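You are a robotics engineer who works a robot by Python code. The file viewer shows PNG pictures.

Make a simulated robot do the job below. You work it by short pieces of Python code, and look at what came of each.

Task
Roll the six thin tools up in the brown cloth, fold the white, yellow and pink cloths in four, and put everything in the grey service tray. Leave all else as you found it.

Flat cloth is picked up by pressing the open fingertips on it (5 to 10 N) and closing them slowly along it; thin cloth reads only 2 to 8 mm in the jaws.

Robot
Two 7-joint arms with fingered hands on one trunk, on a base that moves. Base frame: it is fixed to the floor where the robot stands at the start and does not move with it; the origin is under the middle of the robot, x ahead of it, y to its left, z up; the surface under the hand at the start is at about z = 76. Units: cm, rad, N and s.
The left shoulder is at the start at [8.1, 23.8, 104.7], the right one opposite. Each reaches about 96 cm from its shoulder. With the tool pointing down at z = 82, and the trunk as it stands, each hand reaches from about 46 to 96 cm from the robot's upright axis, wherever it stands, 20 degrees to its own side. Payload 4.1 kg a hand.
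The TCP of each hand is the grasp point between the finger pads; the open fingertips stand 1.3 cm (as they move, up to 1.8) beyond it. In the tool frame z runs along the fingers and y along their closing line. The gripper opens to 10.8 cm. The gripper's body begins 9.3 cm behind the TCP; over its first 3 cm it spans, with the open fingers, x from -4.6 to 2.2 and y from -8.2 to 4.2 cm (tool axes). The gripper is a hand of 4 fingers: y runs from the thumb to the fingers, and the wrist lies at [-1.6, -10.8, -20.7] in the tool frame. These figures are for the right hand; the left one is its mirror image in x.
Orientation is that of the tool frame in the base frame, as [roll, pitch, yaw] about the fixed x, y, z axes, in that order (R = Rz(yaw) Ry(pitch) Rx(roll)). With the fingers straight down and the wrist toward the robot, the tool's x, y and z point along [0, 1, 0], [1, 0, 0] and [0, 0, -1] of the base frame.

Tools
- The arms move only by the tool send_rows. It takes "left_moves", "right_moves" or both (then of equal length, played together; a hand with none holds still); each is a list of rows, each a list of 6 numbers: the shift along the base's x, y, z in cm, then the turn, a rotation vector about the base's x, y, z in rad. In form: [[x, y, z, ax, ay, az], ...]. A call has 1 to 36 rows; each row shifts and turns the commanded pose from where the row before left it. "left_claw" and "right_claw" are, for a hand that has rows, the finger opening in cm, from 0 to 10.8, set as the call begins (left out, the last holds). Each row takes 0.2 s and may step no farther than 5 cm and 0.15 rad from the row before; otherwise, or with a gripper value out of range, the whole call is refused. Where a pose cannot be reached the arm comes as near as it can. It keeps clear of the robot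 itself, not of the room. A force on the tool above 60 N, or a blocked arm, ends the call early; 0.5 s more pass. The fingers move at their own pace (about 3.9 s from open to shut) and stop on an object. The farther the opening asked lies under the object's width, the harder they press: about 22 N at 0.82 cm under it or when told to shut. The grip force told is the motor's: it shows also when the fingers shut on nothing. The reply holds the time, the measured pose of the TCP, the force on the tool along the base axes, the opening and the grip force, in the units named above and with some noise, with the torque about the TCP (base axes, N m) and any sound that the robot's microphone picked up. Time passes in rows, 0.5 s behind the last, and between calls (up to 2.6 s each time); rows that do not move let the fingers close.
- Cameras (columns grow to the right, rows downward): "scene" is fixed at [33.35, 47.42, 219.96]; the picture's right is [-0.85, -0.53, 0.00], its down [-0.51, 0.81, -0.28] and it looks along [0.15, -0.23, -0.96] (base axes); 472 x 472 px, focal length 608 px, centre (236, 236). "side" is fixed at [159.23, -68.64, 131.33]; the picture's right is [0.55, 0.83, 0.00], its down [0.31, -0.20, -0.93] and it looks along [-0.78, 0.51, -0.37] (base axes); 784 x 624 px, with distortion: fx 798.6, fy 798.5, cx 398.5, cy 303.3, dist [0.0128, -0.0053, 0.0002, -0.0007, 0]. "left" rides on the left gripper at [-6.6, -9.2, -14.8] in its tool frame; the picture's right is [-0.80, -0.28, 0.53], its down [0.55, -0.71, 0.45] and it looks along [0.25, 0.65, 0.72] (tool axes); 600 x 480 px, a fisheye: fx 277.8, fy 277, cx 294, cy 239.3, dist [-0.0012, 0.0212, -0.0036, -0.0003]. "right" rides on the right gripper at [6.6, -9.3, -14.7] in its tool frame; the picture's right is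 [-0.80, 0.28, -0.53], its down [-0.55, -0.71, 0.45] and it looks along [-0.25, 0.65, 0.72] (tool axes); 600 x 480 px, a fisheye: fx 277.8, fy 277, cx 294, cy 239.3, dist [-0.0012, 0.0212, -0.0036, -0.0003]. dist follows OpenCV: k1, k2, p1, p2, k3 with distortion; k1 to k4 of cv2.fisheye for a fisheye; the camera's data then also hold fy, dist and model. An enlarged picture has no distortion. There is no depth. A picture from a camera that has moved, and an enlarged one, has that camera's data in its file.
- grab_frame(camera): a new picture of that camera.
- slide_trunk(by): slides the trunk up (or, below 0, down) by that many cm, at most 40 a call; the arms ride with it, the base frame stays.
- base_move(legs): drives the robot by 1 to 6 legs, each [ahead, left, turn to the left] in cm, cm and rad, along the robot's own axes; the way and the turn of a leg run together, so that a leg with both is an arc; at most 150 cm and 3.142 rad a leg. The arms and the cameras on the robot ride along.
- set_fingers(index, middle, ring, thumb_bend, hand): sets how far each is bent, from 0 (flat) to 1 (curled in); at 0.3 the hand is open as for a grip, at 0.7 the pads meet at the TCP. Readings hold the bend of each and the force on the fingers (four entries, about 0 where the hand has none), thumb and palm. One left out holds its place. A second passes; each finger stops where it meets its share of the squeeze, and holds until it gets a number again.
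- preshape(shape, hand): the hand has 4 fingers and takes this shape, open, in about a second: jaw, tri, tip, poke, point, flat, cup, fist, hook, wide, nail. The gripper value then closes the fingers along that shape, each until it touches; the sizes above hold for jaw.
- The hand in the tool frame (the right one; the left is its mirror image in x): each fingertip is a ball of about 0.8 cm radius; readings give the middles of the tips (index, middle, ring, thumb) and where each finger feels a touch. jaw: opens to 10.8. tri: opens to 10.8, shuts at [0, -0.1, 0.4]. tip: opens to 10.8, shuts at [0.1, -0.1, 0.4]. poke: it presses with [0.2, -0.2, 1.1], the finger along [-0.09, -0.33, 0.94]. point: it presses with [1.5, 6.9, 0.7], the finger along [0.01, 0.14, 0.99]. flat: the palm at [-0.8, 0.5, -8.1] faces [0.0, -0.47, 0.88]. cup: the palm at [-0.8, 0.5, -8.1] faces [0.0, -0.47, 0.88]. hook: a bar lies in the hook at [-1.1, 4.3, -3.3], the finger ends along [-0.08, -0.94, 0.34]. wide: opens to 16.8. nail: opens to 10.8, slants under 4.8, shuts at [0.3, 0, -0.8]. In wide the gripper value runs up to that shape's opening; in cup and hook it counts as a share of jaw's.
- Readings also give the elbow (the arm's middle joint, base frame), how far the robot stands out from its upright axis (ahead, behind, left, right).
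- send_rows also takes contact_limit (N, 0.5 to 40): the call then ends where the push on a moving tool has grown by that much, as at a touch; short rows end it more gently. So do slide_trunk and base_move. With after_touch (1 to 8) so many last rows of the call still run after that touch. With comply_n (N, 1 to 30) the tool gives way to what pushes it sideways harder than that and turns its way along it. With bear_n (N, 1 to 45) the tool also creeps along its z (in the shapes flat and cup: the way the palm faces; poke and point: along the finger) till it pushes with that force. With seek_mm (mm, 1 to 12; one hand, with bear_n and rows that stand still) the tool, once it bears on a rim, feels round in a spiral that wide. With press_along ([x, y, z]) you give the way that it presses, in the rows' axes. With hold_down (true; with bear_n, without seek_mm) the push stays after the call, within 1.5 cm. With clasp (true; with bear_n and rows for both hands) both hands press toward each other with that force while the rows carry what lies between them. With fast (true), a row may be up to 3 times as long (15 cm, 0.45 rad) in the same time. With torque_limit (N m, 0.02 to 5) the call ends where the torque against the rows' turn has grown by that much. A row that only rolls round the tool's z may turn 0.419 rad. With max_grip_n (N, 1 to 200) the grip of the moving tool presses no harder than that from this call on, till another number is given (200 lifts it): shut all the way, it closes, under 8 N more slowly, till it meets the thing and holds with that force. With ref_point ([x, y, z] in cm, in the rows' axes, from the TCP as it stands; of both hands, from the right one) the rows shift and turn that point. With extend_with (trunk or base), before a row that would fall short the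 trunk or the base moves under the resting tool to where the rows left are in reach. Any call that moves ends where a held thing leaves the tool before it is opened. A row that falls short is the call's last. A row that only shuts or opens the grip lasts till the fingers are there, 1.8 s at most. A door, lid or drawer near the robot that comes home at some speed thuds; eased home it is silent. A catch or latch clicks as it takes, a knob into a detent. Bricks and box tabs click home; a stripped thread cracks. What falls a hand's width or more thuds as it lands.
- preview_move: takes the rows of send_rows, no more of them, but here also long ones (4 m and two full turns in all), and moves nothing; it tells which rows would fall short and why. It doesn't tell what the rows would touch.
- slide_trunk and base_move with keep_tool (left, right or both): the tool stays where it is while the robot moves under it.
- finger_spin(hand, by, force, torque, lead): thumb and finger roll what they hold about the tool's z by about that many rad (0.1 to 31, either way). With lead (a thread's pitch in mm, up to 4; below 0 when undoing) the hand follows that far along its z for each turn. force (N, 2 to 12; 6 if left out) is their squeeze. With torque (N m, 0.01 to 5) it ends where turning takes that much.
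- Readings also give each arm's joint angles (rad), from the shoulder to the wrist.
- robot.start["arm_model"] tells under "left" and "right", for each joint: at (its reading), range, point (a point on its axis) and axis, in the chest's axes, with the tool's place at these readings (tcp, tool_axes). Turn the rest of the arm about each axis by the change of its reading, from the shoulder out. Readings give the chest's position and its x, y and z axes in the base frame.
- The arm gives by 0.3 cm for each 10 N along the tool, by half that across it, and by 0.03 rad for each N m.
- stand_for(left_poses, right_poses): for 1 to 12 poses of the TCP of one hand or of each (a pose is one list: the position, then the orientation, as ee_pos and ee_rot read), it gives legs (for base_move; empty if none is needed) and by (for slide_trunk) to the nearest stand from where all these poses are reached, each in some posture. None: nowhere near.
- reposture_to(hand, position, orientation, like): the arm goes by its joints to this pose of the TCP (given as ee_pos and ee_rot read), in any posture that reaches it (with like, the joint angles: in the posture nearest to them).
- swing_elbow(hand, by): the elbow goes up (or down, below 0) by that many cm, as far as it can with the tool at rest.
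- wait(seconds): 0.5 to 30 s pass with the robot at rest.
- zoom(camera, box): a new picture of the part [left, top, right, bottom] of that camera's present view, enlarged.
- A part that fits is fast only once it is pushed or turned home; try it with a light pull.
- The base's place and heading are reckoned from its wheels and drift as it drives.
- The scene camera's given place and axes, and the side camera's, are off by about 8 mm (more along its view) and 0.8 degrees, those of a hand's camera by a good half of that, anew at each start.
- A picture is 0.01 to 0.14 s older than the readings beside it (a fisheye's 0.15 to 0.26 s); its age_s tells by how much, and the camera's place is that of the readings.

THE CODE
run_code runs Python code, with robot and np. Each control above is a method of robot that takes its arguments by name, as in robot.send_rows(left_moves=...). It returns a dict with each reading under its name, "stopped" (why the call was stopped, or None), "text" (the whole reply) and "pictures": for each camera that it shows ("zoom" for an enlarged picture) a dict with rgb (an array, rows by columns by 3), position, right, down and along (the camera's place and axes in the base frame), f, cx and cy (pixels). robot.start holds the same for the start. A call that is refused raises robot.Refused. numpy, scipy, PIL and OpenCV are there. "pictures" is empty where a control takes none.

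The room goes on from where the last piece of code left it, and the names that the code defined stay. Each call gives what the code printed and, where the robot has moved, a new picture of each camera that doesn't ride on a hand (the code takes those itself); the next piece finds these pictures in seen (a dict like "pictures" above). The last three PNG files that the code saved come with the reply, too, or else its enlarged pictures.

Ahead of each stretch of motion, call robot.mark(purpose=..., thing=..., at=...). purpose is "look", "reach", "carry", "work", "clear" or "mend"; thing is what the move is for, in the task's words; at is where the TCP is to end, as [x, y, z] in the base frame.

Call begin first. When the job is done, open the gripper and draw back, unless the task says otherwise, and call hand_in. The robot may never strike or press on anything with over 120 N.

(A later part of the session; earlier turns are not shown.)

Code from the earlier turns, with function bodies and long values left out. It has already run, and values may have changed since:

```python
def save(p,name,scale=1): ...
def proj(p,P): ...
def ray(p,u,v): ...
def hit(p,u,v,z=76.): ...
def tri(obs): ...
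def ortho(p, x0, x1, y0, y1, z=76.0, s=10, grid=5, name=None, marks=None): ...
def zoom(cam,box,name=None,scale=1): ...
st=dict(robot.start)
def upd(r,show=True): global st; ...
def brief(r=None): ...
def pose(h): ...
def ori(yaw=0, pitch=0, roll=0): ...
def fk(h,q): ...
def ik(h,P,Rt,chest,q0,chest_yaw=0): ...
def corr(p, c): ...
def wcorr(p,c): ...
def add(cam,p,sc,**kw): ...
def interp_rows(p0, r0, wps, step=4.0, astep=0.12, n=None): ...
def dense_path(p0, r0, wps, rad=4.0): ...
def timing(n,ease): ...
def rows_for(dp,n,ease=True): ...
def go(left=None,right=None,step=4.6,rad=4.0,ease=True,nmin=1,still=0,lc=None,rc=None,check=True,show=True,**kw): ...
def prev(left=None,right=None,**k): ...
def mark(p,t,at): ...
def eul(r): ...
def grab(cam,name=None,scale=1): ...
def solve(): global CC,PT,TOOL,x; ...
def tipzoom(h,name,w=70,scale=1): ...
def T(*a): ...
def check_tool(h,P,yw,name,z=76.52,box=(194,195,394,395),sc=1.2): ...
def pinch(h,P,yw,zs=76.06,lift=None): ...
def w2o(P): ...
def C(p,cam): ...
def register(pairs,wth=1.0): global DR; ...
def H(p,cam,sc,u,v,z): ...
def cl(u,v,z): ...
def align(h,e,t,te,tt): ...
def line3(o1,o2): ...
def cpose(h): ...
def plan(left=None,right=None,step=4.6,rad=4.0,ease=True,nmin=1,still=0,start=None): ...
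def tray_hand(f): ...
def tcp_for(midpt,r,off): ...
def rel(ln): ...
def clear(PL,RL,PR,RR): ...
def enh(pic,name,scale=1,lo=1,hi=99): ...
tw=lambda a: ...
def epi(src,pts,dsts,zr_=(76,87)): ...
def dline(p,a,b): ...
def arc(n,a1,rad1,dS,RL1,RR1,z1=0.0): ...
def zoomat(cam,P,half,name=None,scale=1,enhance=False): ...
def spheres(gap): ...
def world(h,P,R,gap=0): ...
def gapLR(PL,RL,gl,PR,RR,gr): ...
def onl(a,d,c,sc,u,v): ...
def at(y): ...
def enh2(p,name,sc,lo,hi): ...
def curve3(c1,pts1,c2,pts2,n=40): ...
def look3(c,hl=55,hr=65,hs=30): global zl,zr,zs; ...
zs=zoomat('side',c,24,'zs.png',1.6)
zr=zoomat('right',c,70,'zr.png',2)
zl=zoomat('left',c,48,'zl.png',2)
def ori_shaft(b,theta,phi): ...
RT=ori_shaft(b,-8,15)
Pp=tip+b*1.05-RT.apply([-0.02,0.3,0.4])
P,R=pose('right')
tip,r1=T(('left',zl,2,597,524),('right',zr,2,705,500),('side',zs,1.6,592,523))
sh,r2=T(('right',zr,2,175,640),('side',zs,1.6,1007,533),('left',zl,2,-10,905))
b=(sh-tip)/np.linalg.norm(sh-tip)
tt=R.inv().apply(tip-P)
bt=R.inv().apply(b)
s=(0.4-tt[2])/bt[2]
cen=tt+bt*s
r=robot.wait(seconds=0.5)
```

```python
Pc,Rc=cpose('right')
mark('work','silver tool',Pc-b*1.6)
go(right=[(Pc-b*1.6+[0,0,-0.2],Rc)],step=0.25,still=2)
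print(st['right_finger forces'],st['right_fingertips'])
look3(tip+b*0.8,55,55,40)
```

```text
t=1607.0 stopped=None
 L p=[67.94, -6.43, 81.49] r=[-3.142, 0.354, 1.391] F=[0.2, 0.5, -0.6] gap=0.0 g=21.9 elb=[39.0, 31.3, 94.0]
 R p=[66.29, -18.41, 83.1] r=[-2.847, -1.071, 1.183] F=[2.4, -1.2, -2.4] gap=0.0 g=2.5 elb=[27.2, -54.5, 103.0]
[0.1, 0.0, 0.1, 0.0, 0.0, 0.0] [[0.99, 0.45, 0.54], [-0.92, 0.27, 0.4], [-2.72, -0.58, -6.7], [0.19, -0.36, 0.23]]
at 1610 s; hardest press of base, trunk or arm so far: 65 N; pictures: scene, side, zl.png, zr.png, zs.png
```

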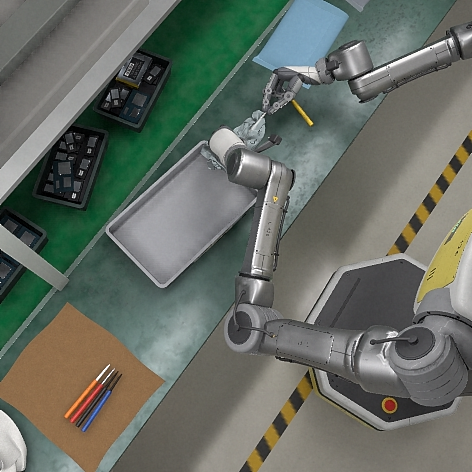

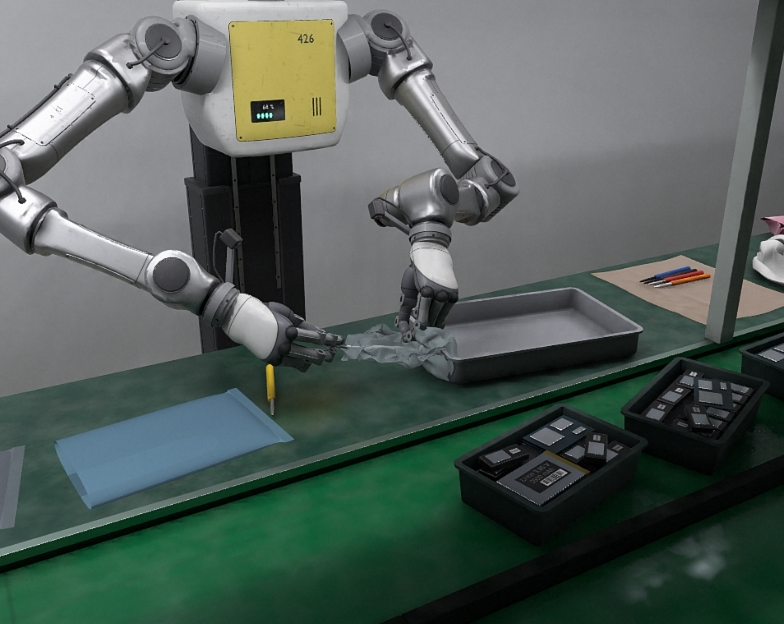

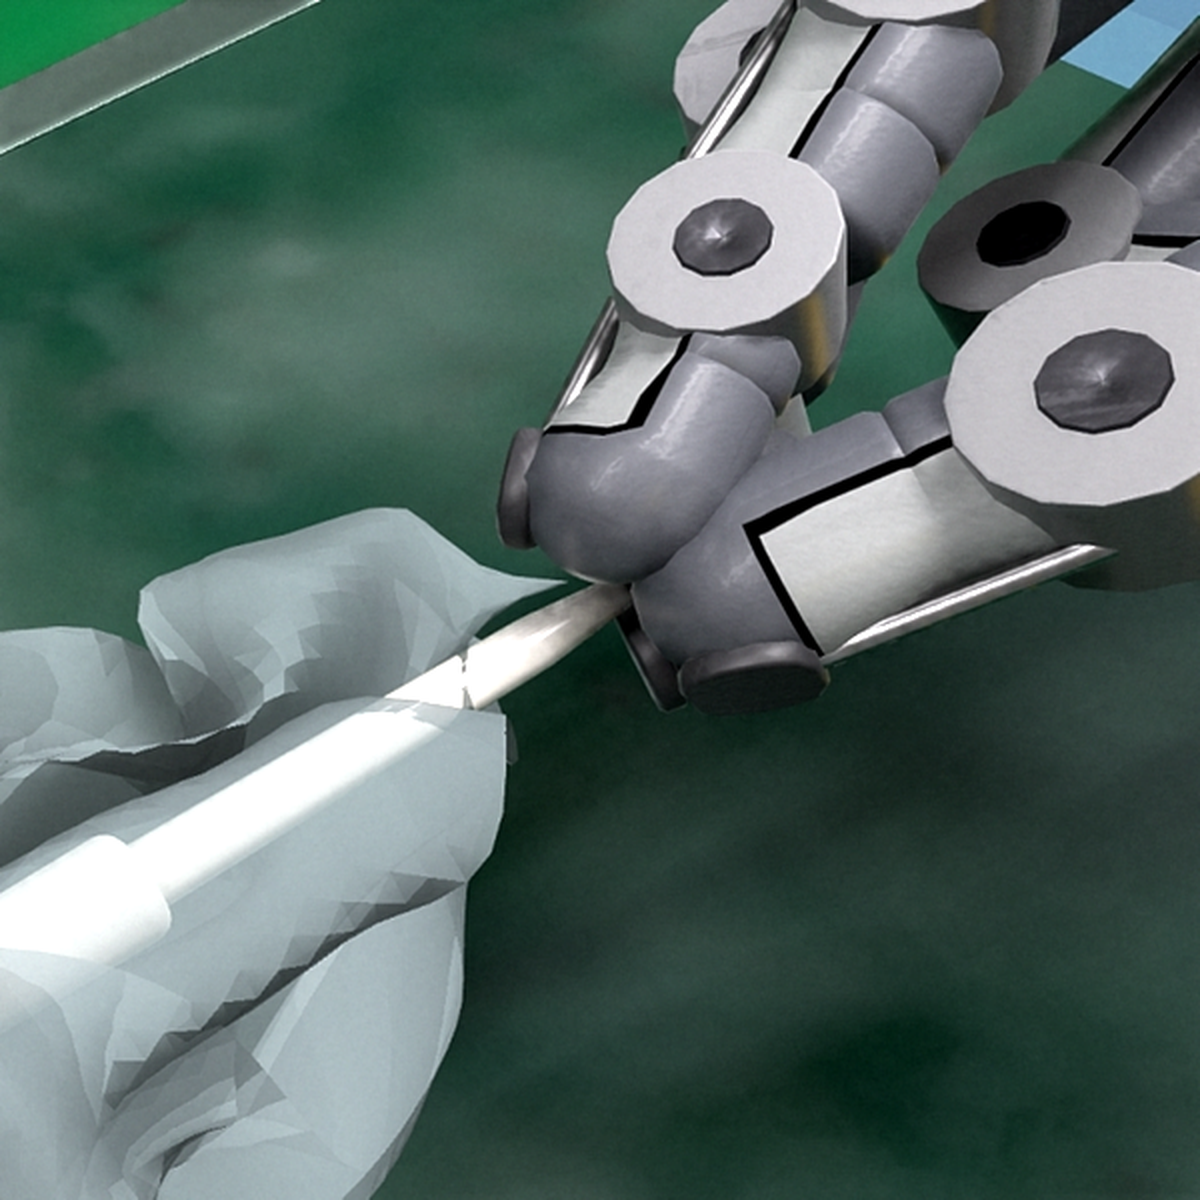

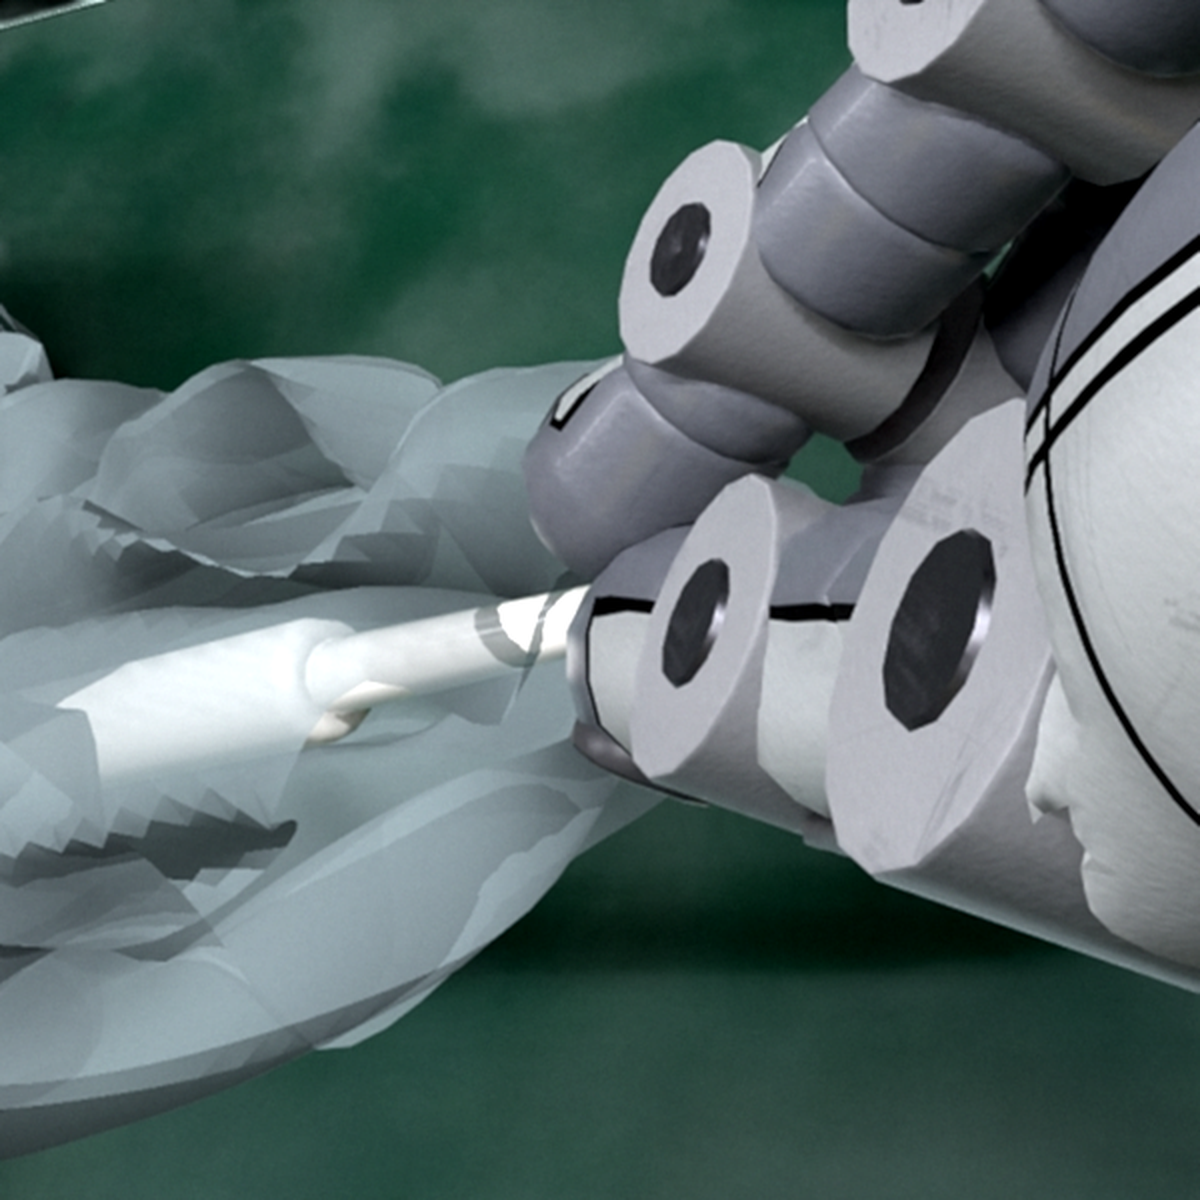

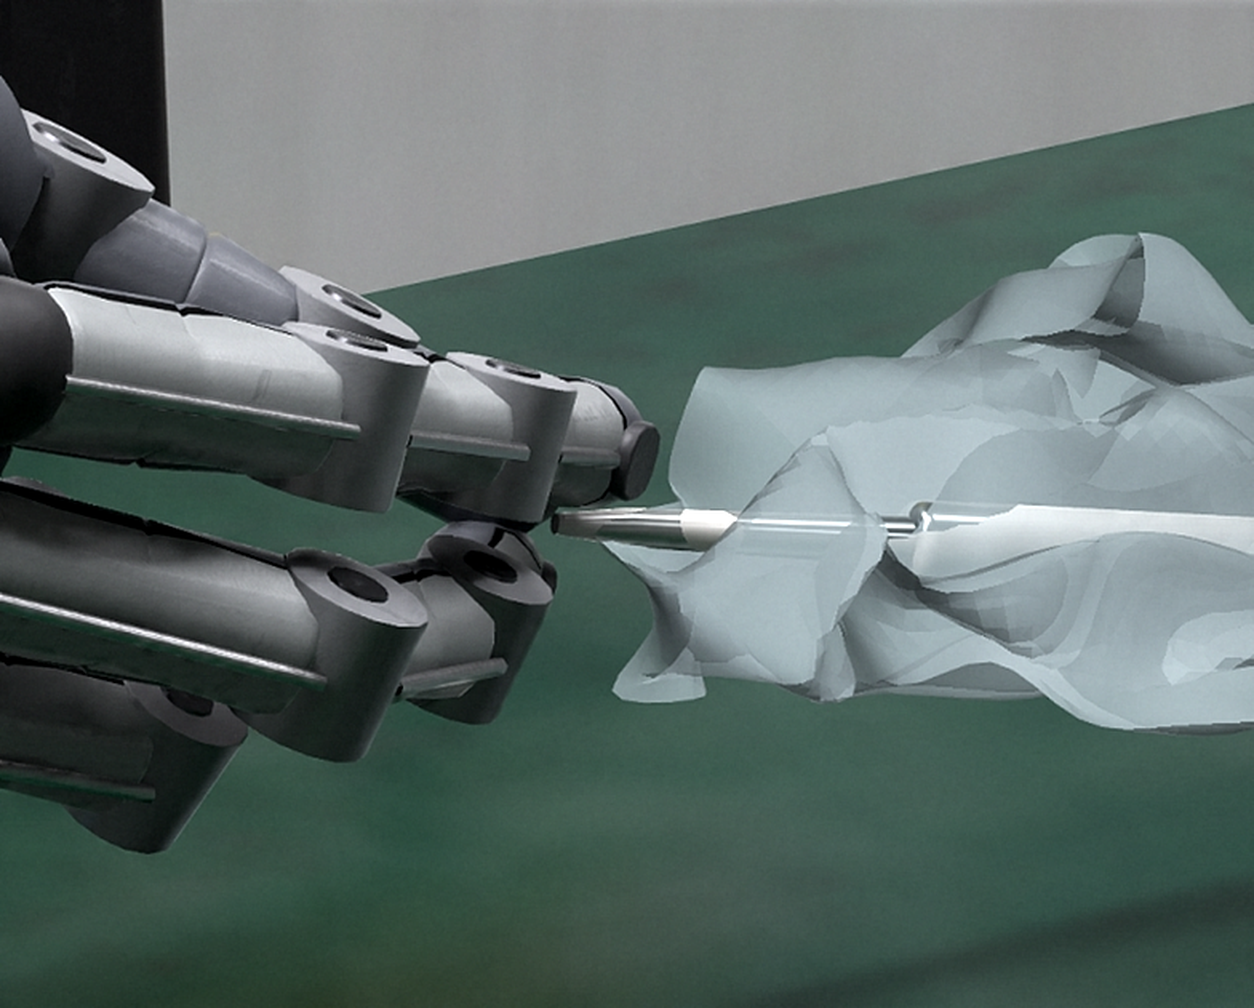

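```python
tip,r1=T(('left',zl,2,630,592),('side',zs,1.6,556,522))
sh,r2=T(('right',zr,2,325,675),('side',zs,1.6,921,523),('left',zl,2,146,872))
b=(sh-tip)/np.linalg.norm(sh-tip); print(tip,r1,sh,r2,b)
tip=sh-b*4.62
RT=ori_shaft(b,0,47)
Pp=tip+b*1.15-RT.apply([0,0.1,0.4])
print(tip,Pp,gapLR(*cpose('left'),0,Pp,RT,1.2))
mark('reach','silver tool',Pp)
Pc,Rc=cpose('right')
go(right=[(Pc-b*1.2,Rc),(Pp-b*2.7,RT)],step=0.6,rad=0.1,rc=1.3,still=2)
print(st['right_fingertips'])
look3(tip,55,55,40)
```

```text
[ 66.71 -17.68  82.69] [0.01 0.01] [ 67.21 -13.31  81.76] [0.08 0.15 0.1 ] [ 0.11121606  0.97202837 -0.20686187]
[ 66.6961818  -17.80077107  82.71570185] [ 66.70126791 -16.87661625  82.82045634] (8.0, 15, 15)
t=1617.6 stopped=None
 L p=[67.94, -6.43, 81.5] r=[3.14, 0.354, 1.39] F=[-0.3, 0.1, -0.5] gap=0.0 g=21.9 elb=[39.0, 31.3, 94.0]
 R p=[66.46, -19.61, 83.28] r=[3.136, -0.545, 1.462] F=[0.8, -2.5, -2.0] gap=1.38 g=0.0 elb=[32.09, -54.7, 109.8]
t=1618.3 stopped=None
 L p=[67.94, -6.43, 81.5] r=[3.14, 0.353, 1.39] F=[-0.1, 0.2, -0.3] gap=0.0 g=21.9 elb=[39.0, 31.3, 94.0]
 R p=[66.46, -19.6, 83.27] r=[3.136, -0.545, 1.462] F=[0.7, -2.6, -2.0] gap=1.38 g=0.0 elb=[32.09, -54.7, 109.8]
[[0.97, 1.44, 0.48], [-1.01, 1.35, 0.44], [-2.69, -0.77, -6.01], [-0.07, -1.45, 0.33]]
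at 1621 s; hardest press of base, trunk or arm so far: 65 N; pictures: scene, side, zl.png, zr.png, zs.png
```

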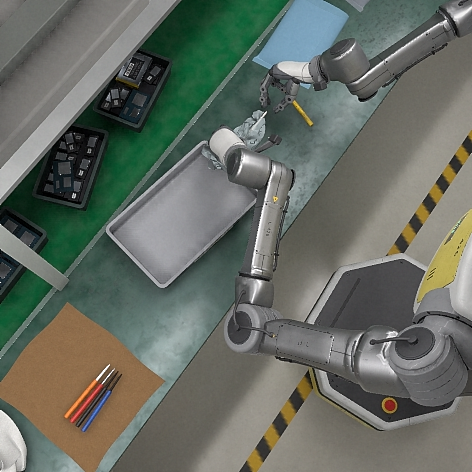

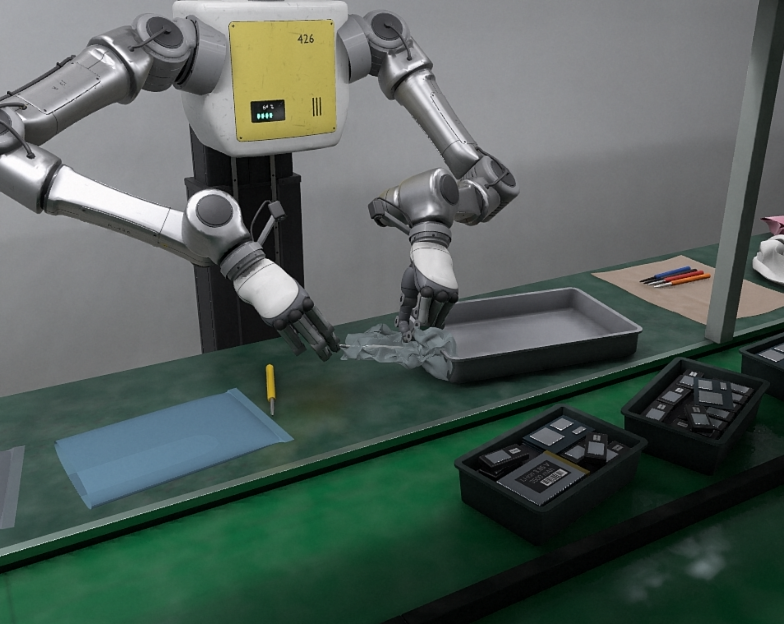

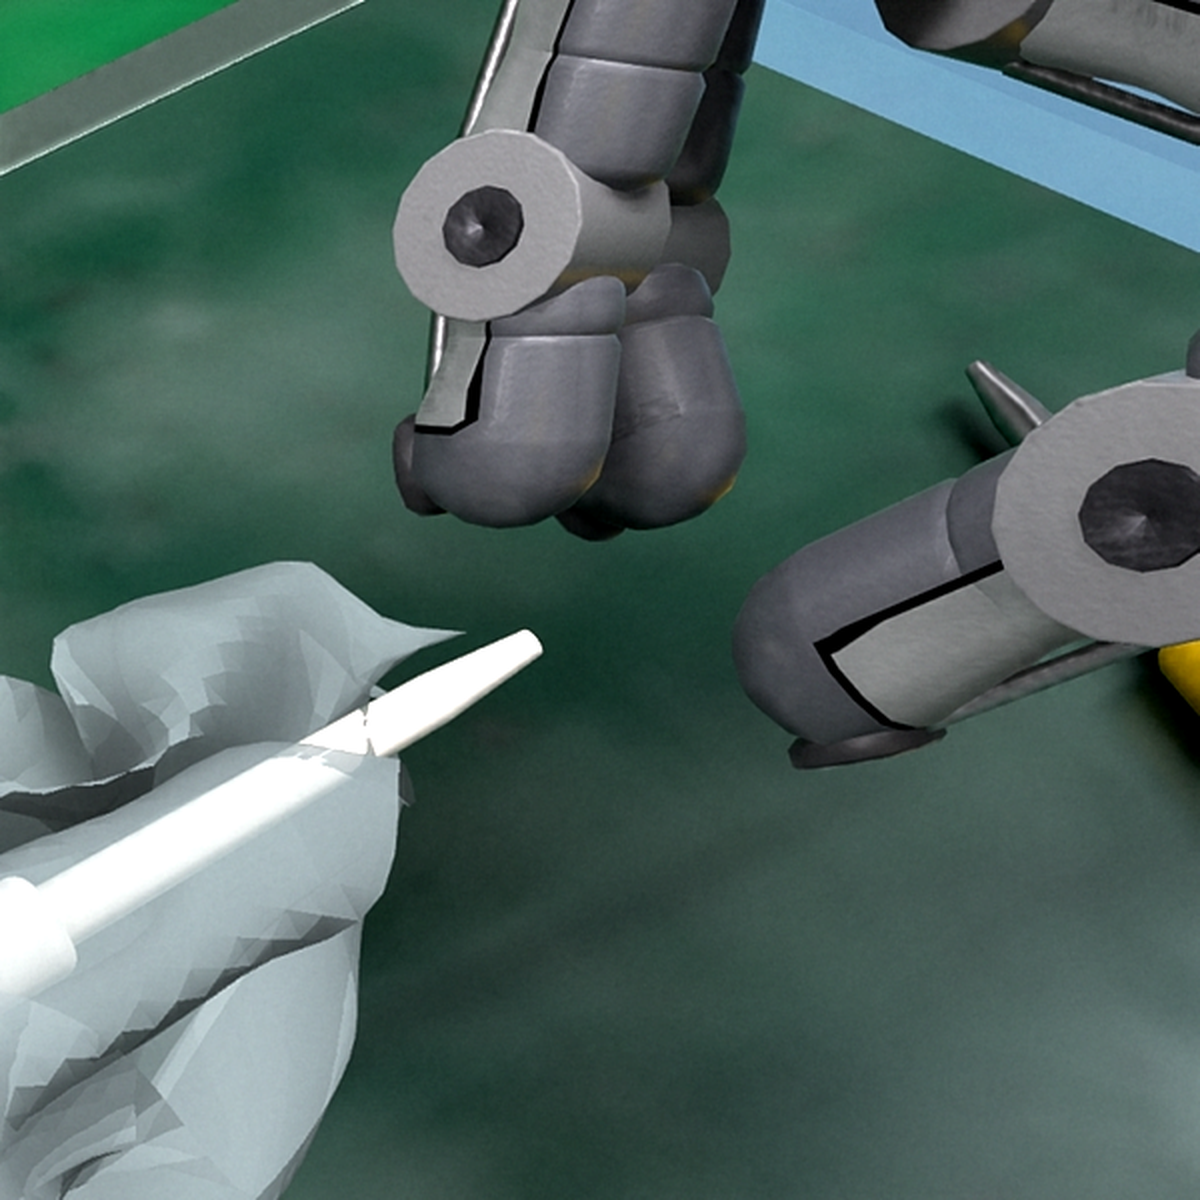

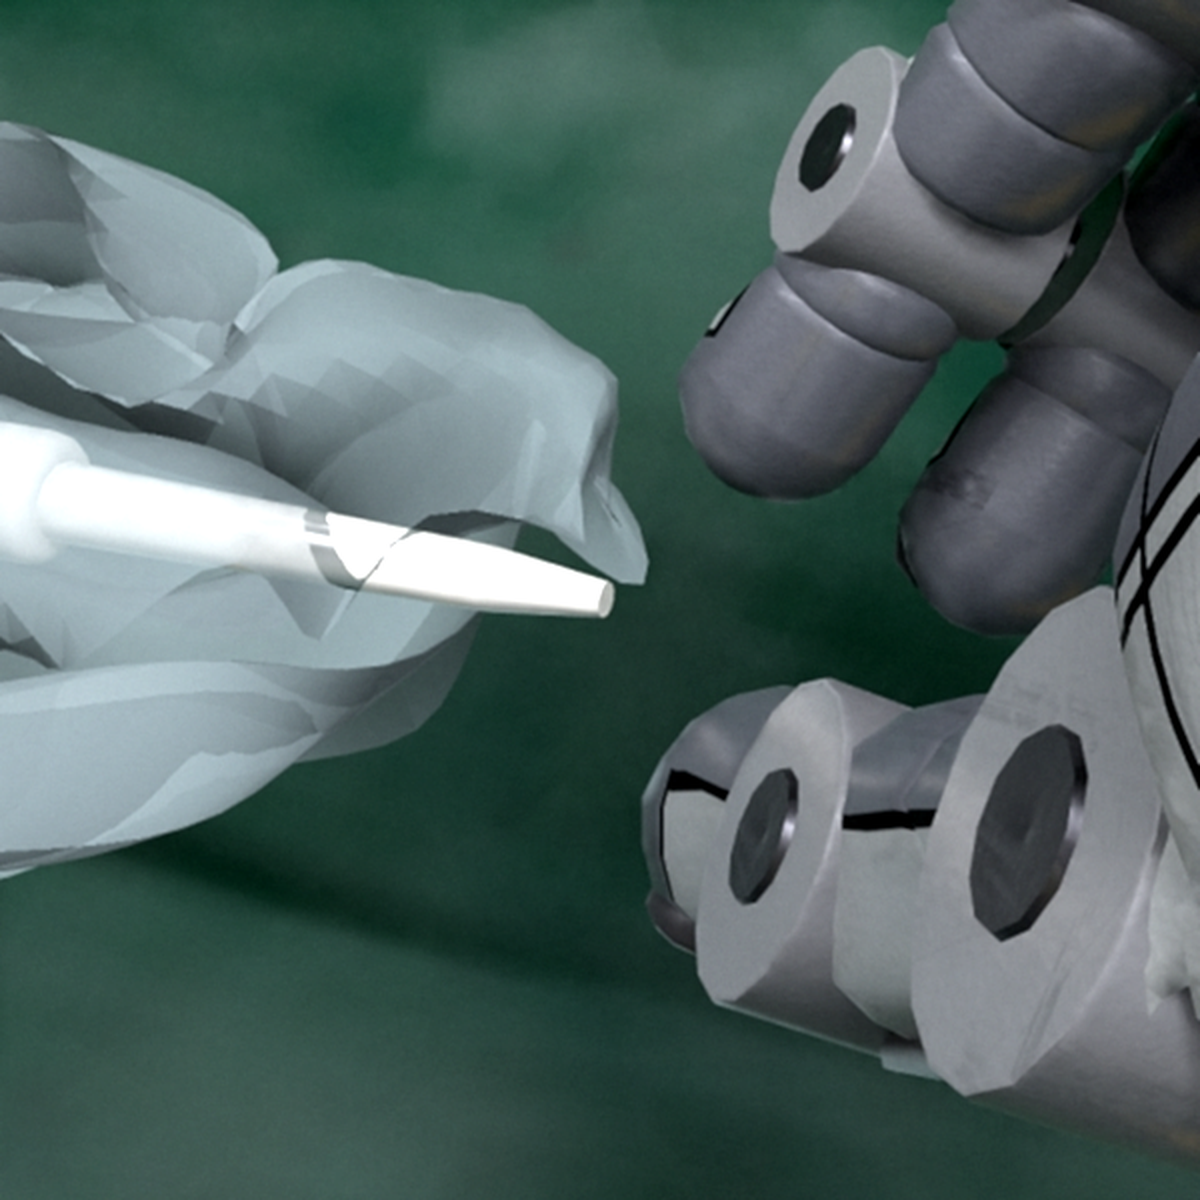

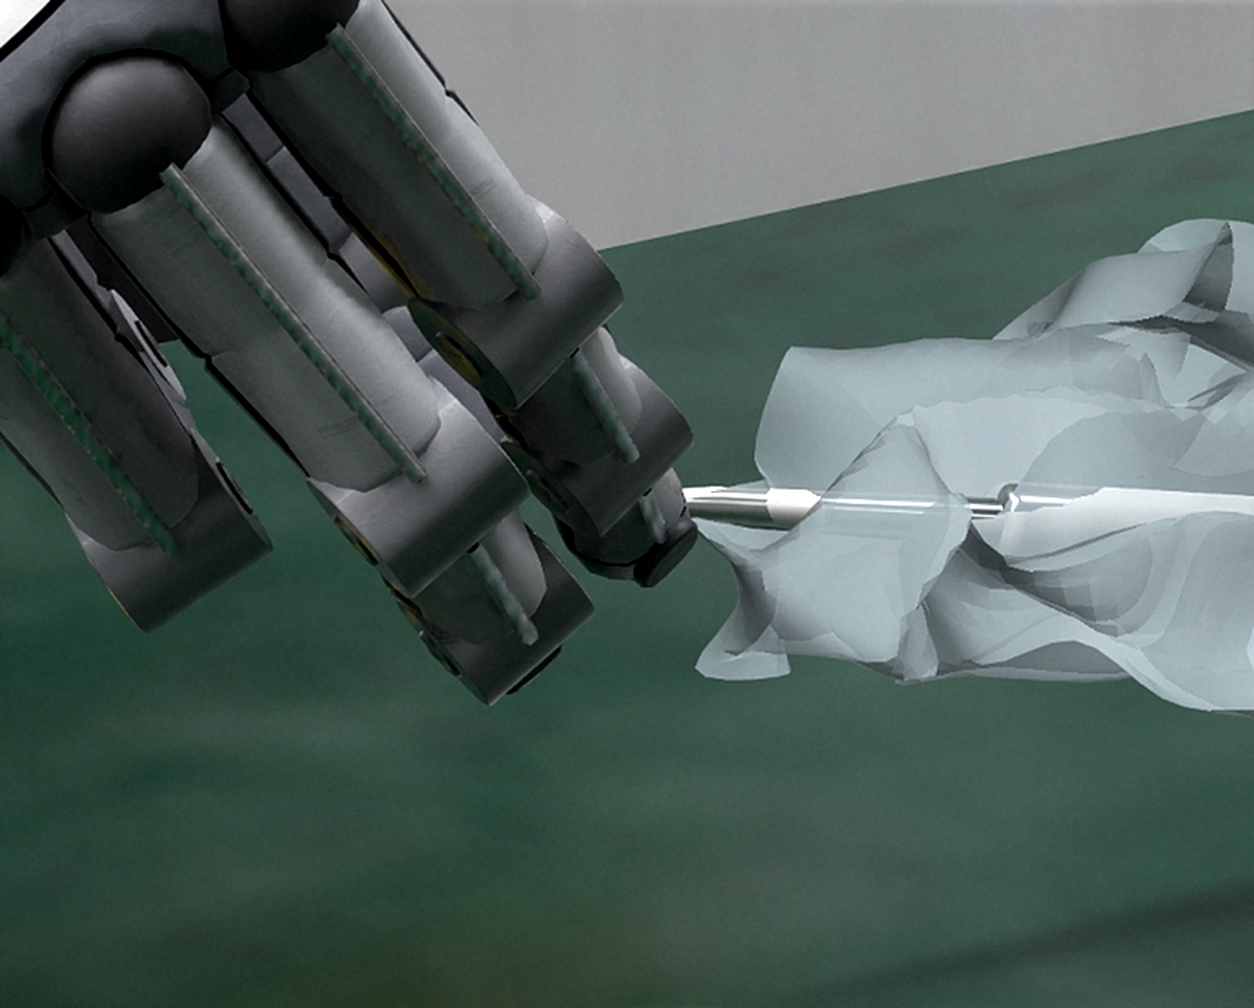

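```python
def shaft_in_tool(tip,b,h='right',c=(0,0.4)):
    P,R=pose(h); tt=R.inv().apply(tip-P); bt=R.inv().apply(b)
    q=np.array([c[0],0,c[1]]); bb=bt*[1,0,1]
    s=np.dot(q-tt*[1,0,1],bb)/np.dot(bb,bb); cen=tt+bt*s
    nrm=np.array([bb[2],0,-bb[0]])/np.linalg.norm(bb)
    print('station %.2f'%s,'centre',cen.round(2),'perp %.2f'%np.dot(cen*[1,0,1]-q,nrm),'bt',bt.round(2))
    return s,cen
tip,r1=T(('left',zl,2,535,641),('right',zr,2,606,598))
sh,r2=T(('right',zr,2,58,500),('side',zs,1.6,1007,503),('left',zl,2,52,912))
b=(sh-tip)/np.linalg.norm(sh-tip); print(tip,r1,sh,r2,b)
Pp=tip+b*1.25-RT.apply([0,0.35,0.42]); print(Pp)
go(right=[(Pp-b*2.0,RT),(Pp,RT)],step=0.4,still=1)
print(st['right_fingertips'])
look3(tip+b*0.8,45,45,35)
```

```text
[ 66.43 -17.71  82.81] [0.04 0.04] [ 67.06 -13.29  81.78] [0.12 0.18 0.09] [ 0.13749626  0.9646563  -0.22479547]
[ 66.22950543 -16.67969099  82.88878358]
t=1626.7 stopped=None
 L p=[67.94, -6.42, 81.5] r=[-3.141, 0.353, 1.391] F=[-0.2, 0.7, -0.7] gap=0.0 g=21.7 elb=[39.0, 31.3, 94.0]
 R p=[66.22, -16.67, 82.92] r=[-3.138, -0.541, 1.455] F=[1.1, -3.6, -0.8] gap=1.42 g=0.1 elb=[33.5, -53.3, 108.4]
[[0.88, 1.41, 0.41], [-1.01, 1.35, 0.44], [-2.69, -0.77, -6.01], [-0.07, -1.45, 0.33]]
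at 1630 s; hardest press of base, trunk or arm so far: 65 N; pictures: scene, side, zl.png, zr.png, zs.png
```

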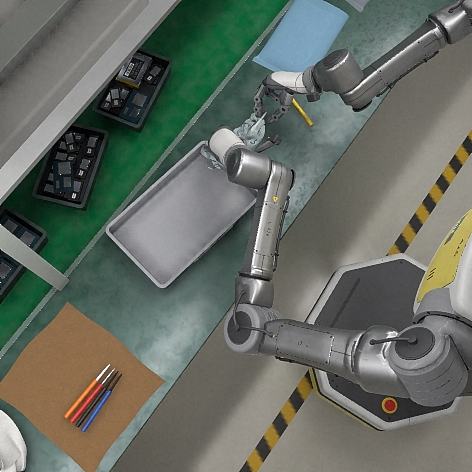

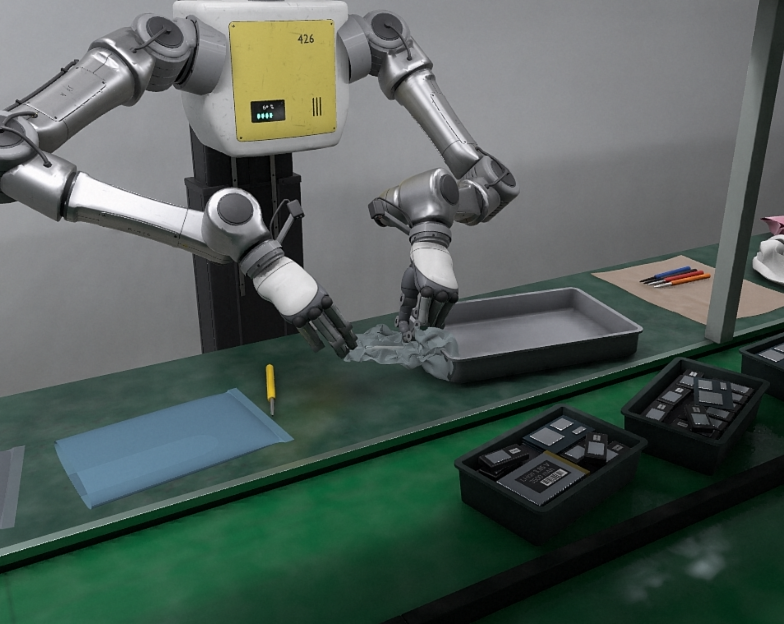

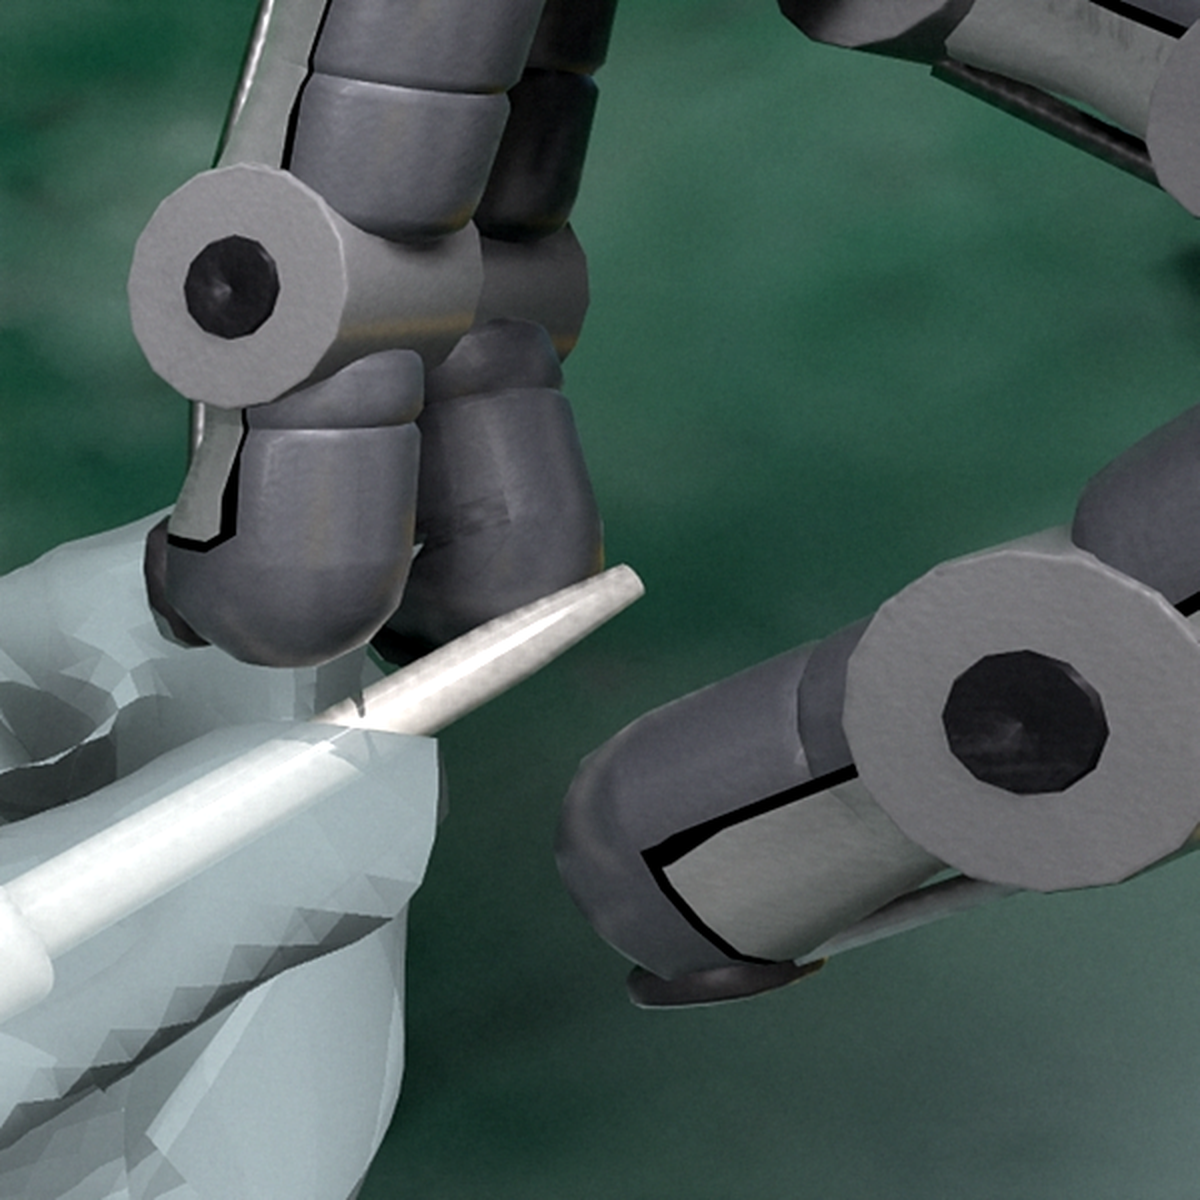

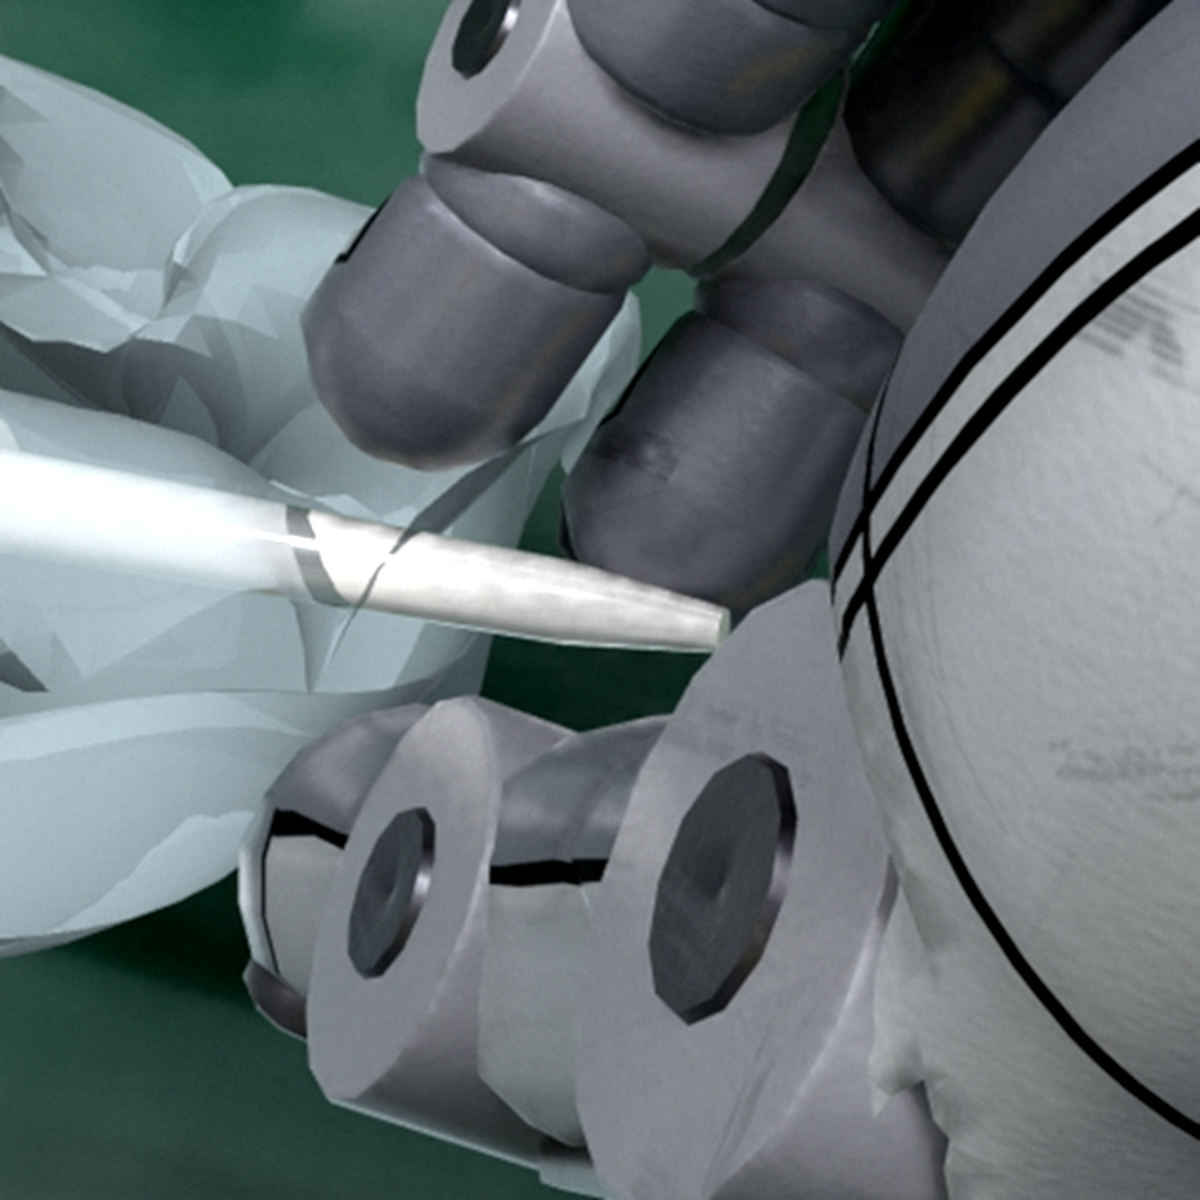

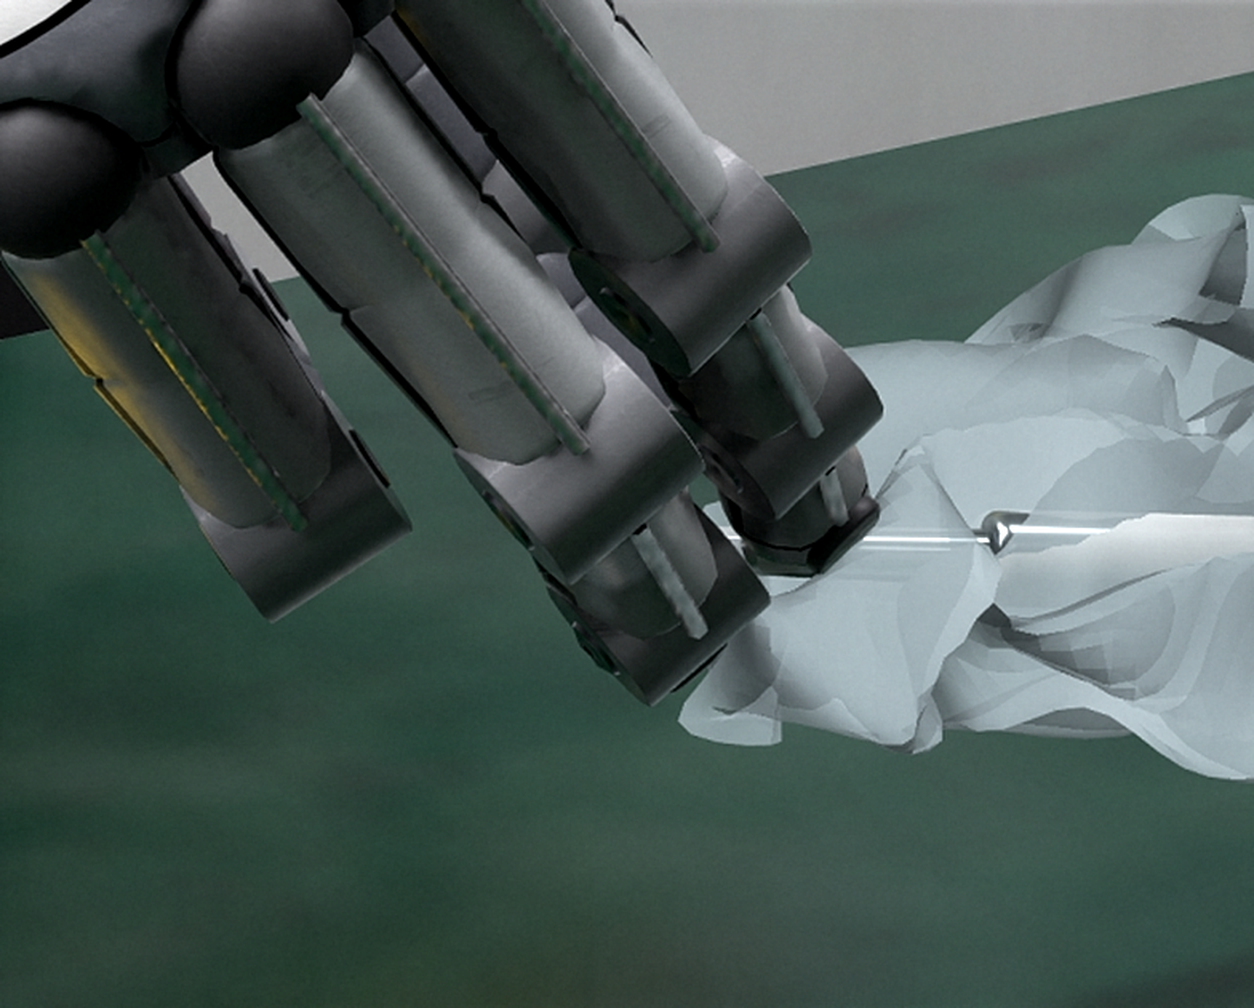

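```python
tip,r1=T(('left',zl,2,635,579),('right',zr,2,722,629))
sh,r2=T(('side',zs,1.6,998,533),('left',zl,2,25,925))
b=(sh-tip)/np.linalg.norm(sh-tip); print(tip,r1,sh,r2,b)
s,cen=shaft_in_tool(tip,b,c=(-0.05,0.42))
```

```text
[ 66.47 -17.63  82.6 ] [0.03 0.03] [ 67.1  -13.16  81.65] [0.14 0.14] [ 0.13656886  0.96898856 -0.20593717]
station 1.09 centre [-0.16  0.39  0.54] perp -0.16 bt [0.73 0.03 0.68]
at 1630 s; hardest press of base, trunk or arm so far: 65 N; pictures: none, as the robot has not moved
```

```python
Pc,Rc=cpose('right')
Pn=Pc+Rc.apply([-0.09,0.1,0.09])+b*0.22
mark('work','silver tool',Pn)
go(right=[(Pn,Rc)],show=False)
go(right=[cpose('right')],rc=0,still=9,max_grip_n=6)
print(st['right_finger forces'],st['right_fingertips'],st['right_touch'])
look3(tip+b*0.8,45,45,35)
```

```text
t=1633.8 stopped=None
 L p=[67.94, -6.42, 81.5] r=[3.142, 0.354, 1.391] F=[-0.2, 0.9, -0.7] gap=0.0 g=22.3 elb=[39.0, 31.3, 94.0]
 R p=[66.38, -16.45, 82.8] r=[-3.138, -0.541, 1.457] F=[0.7, -3.3, -0.9] gap=0.0 g=5.7 elb=[33.6, -53.1, 108.3]
[0.0, 4.7, 0.1, 0.0, 6.5, 0.0] [[0.98, 0.23, 0.48], [-0.92, 0.57, 0.53], [-2.7, -0.51, -7.04], [0.12, -0.65, 0.36]] [None, [-0.7, 0.14, 0.41], None, [0.05, -0.24, 0.49]]
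at 1637 s; hardest press of base, trunk or arm so far: 65 N; pictures: scene, side, zl.png, zr.png, zs.png
```

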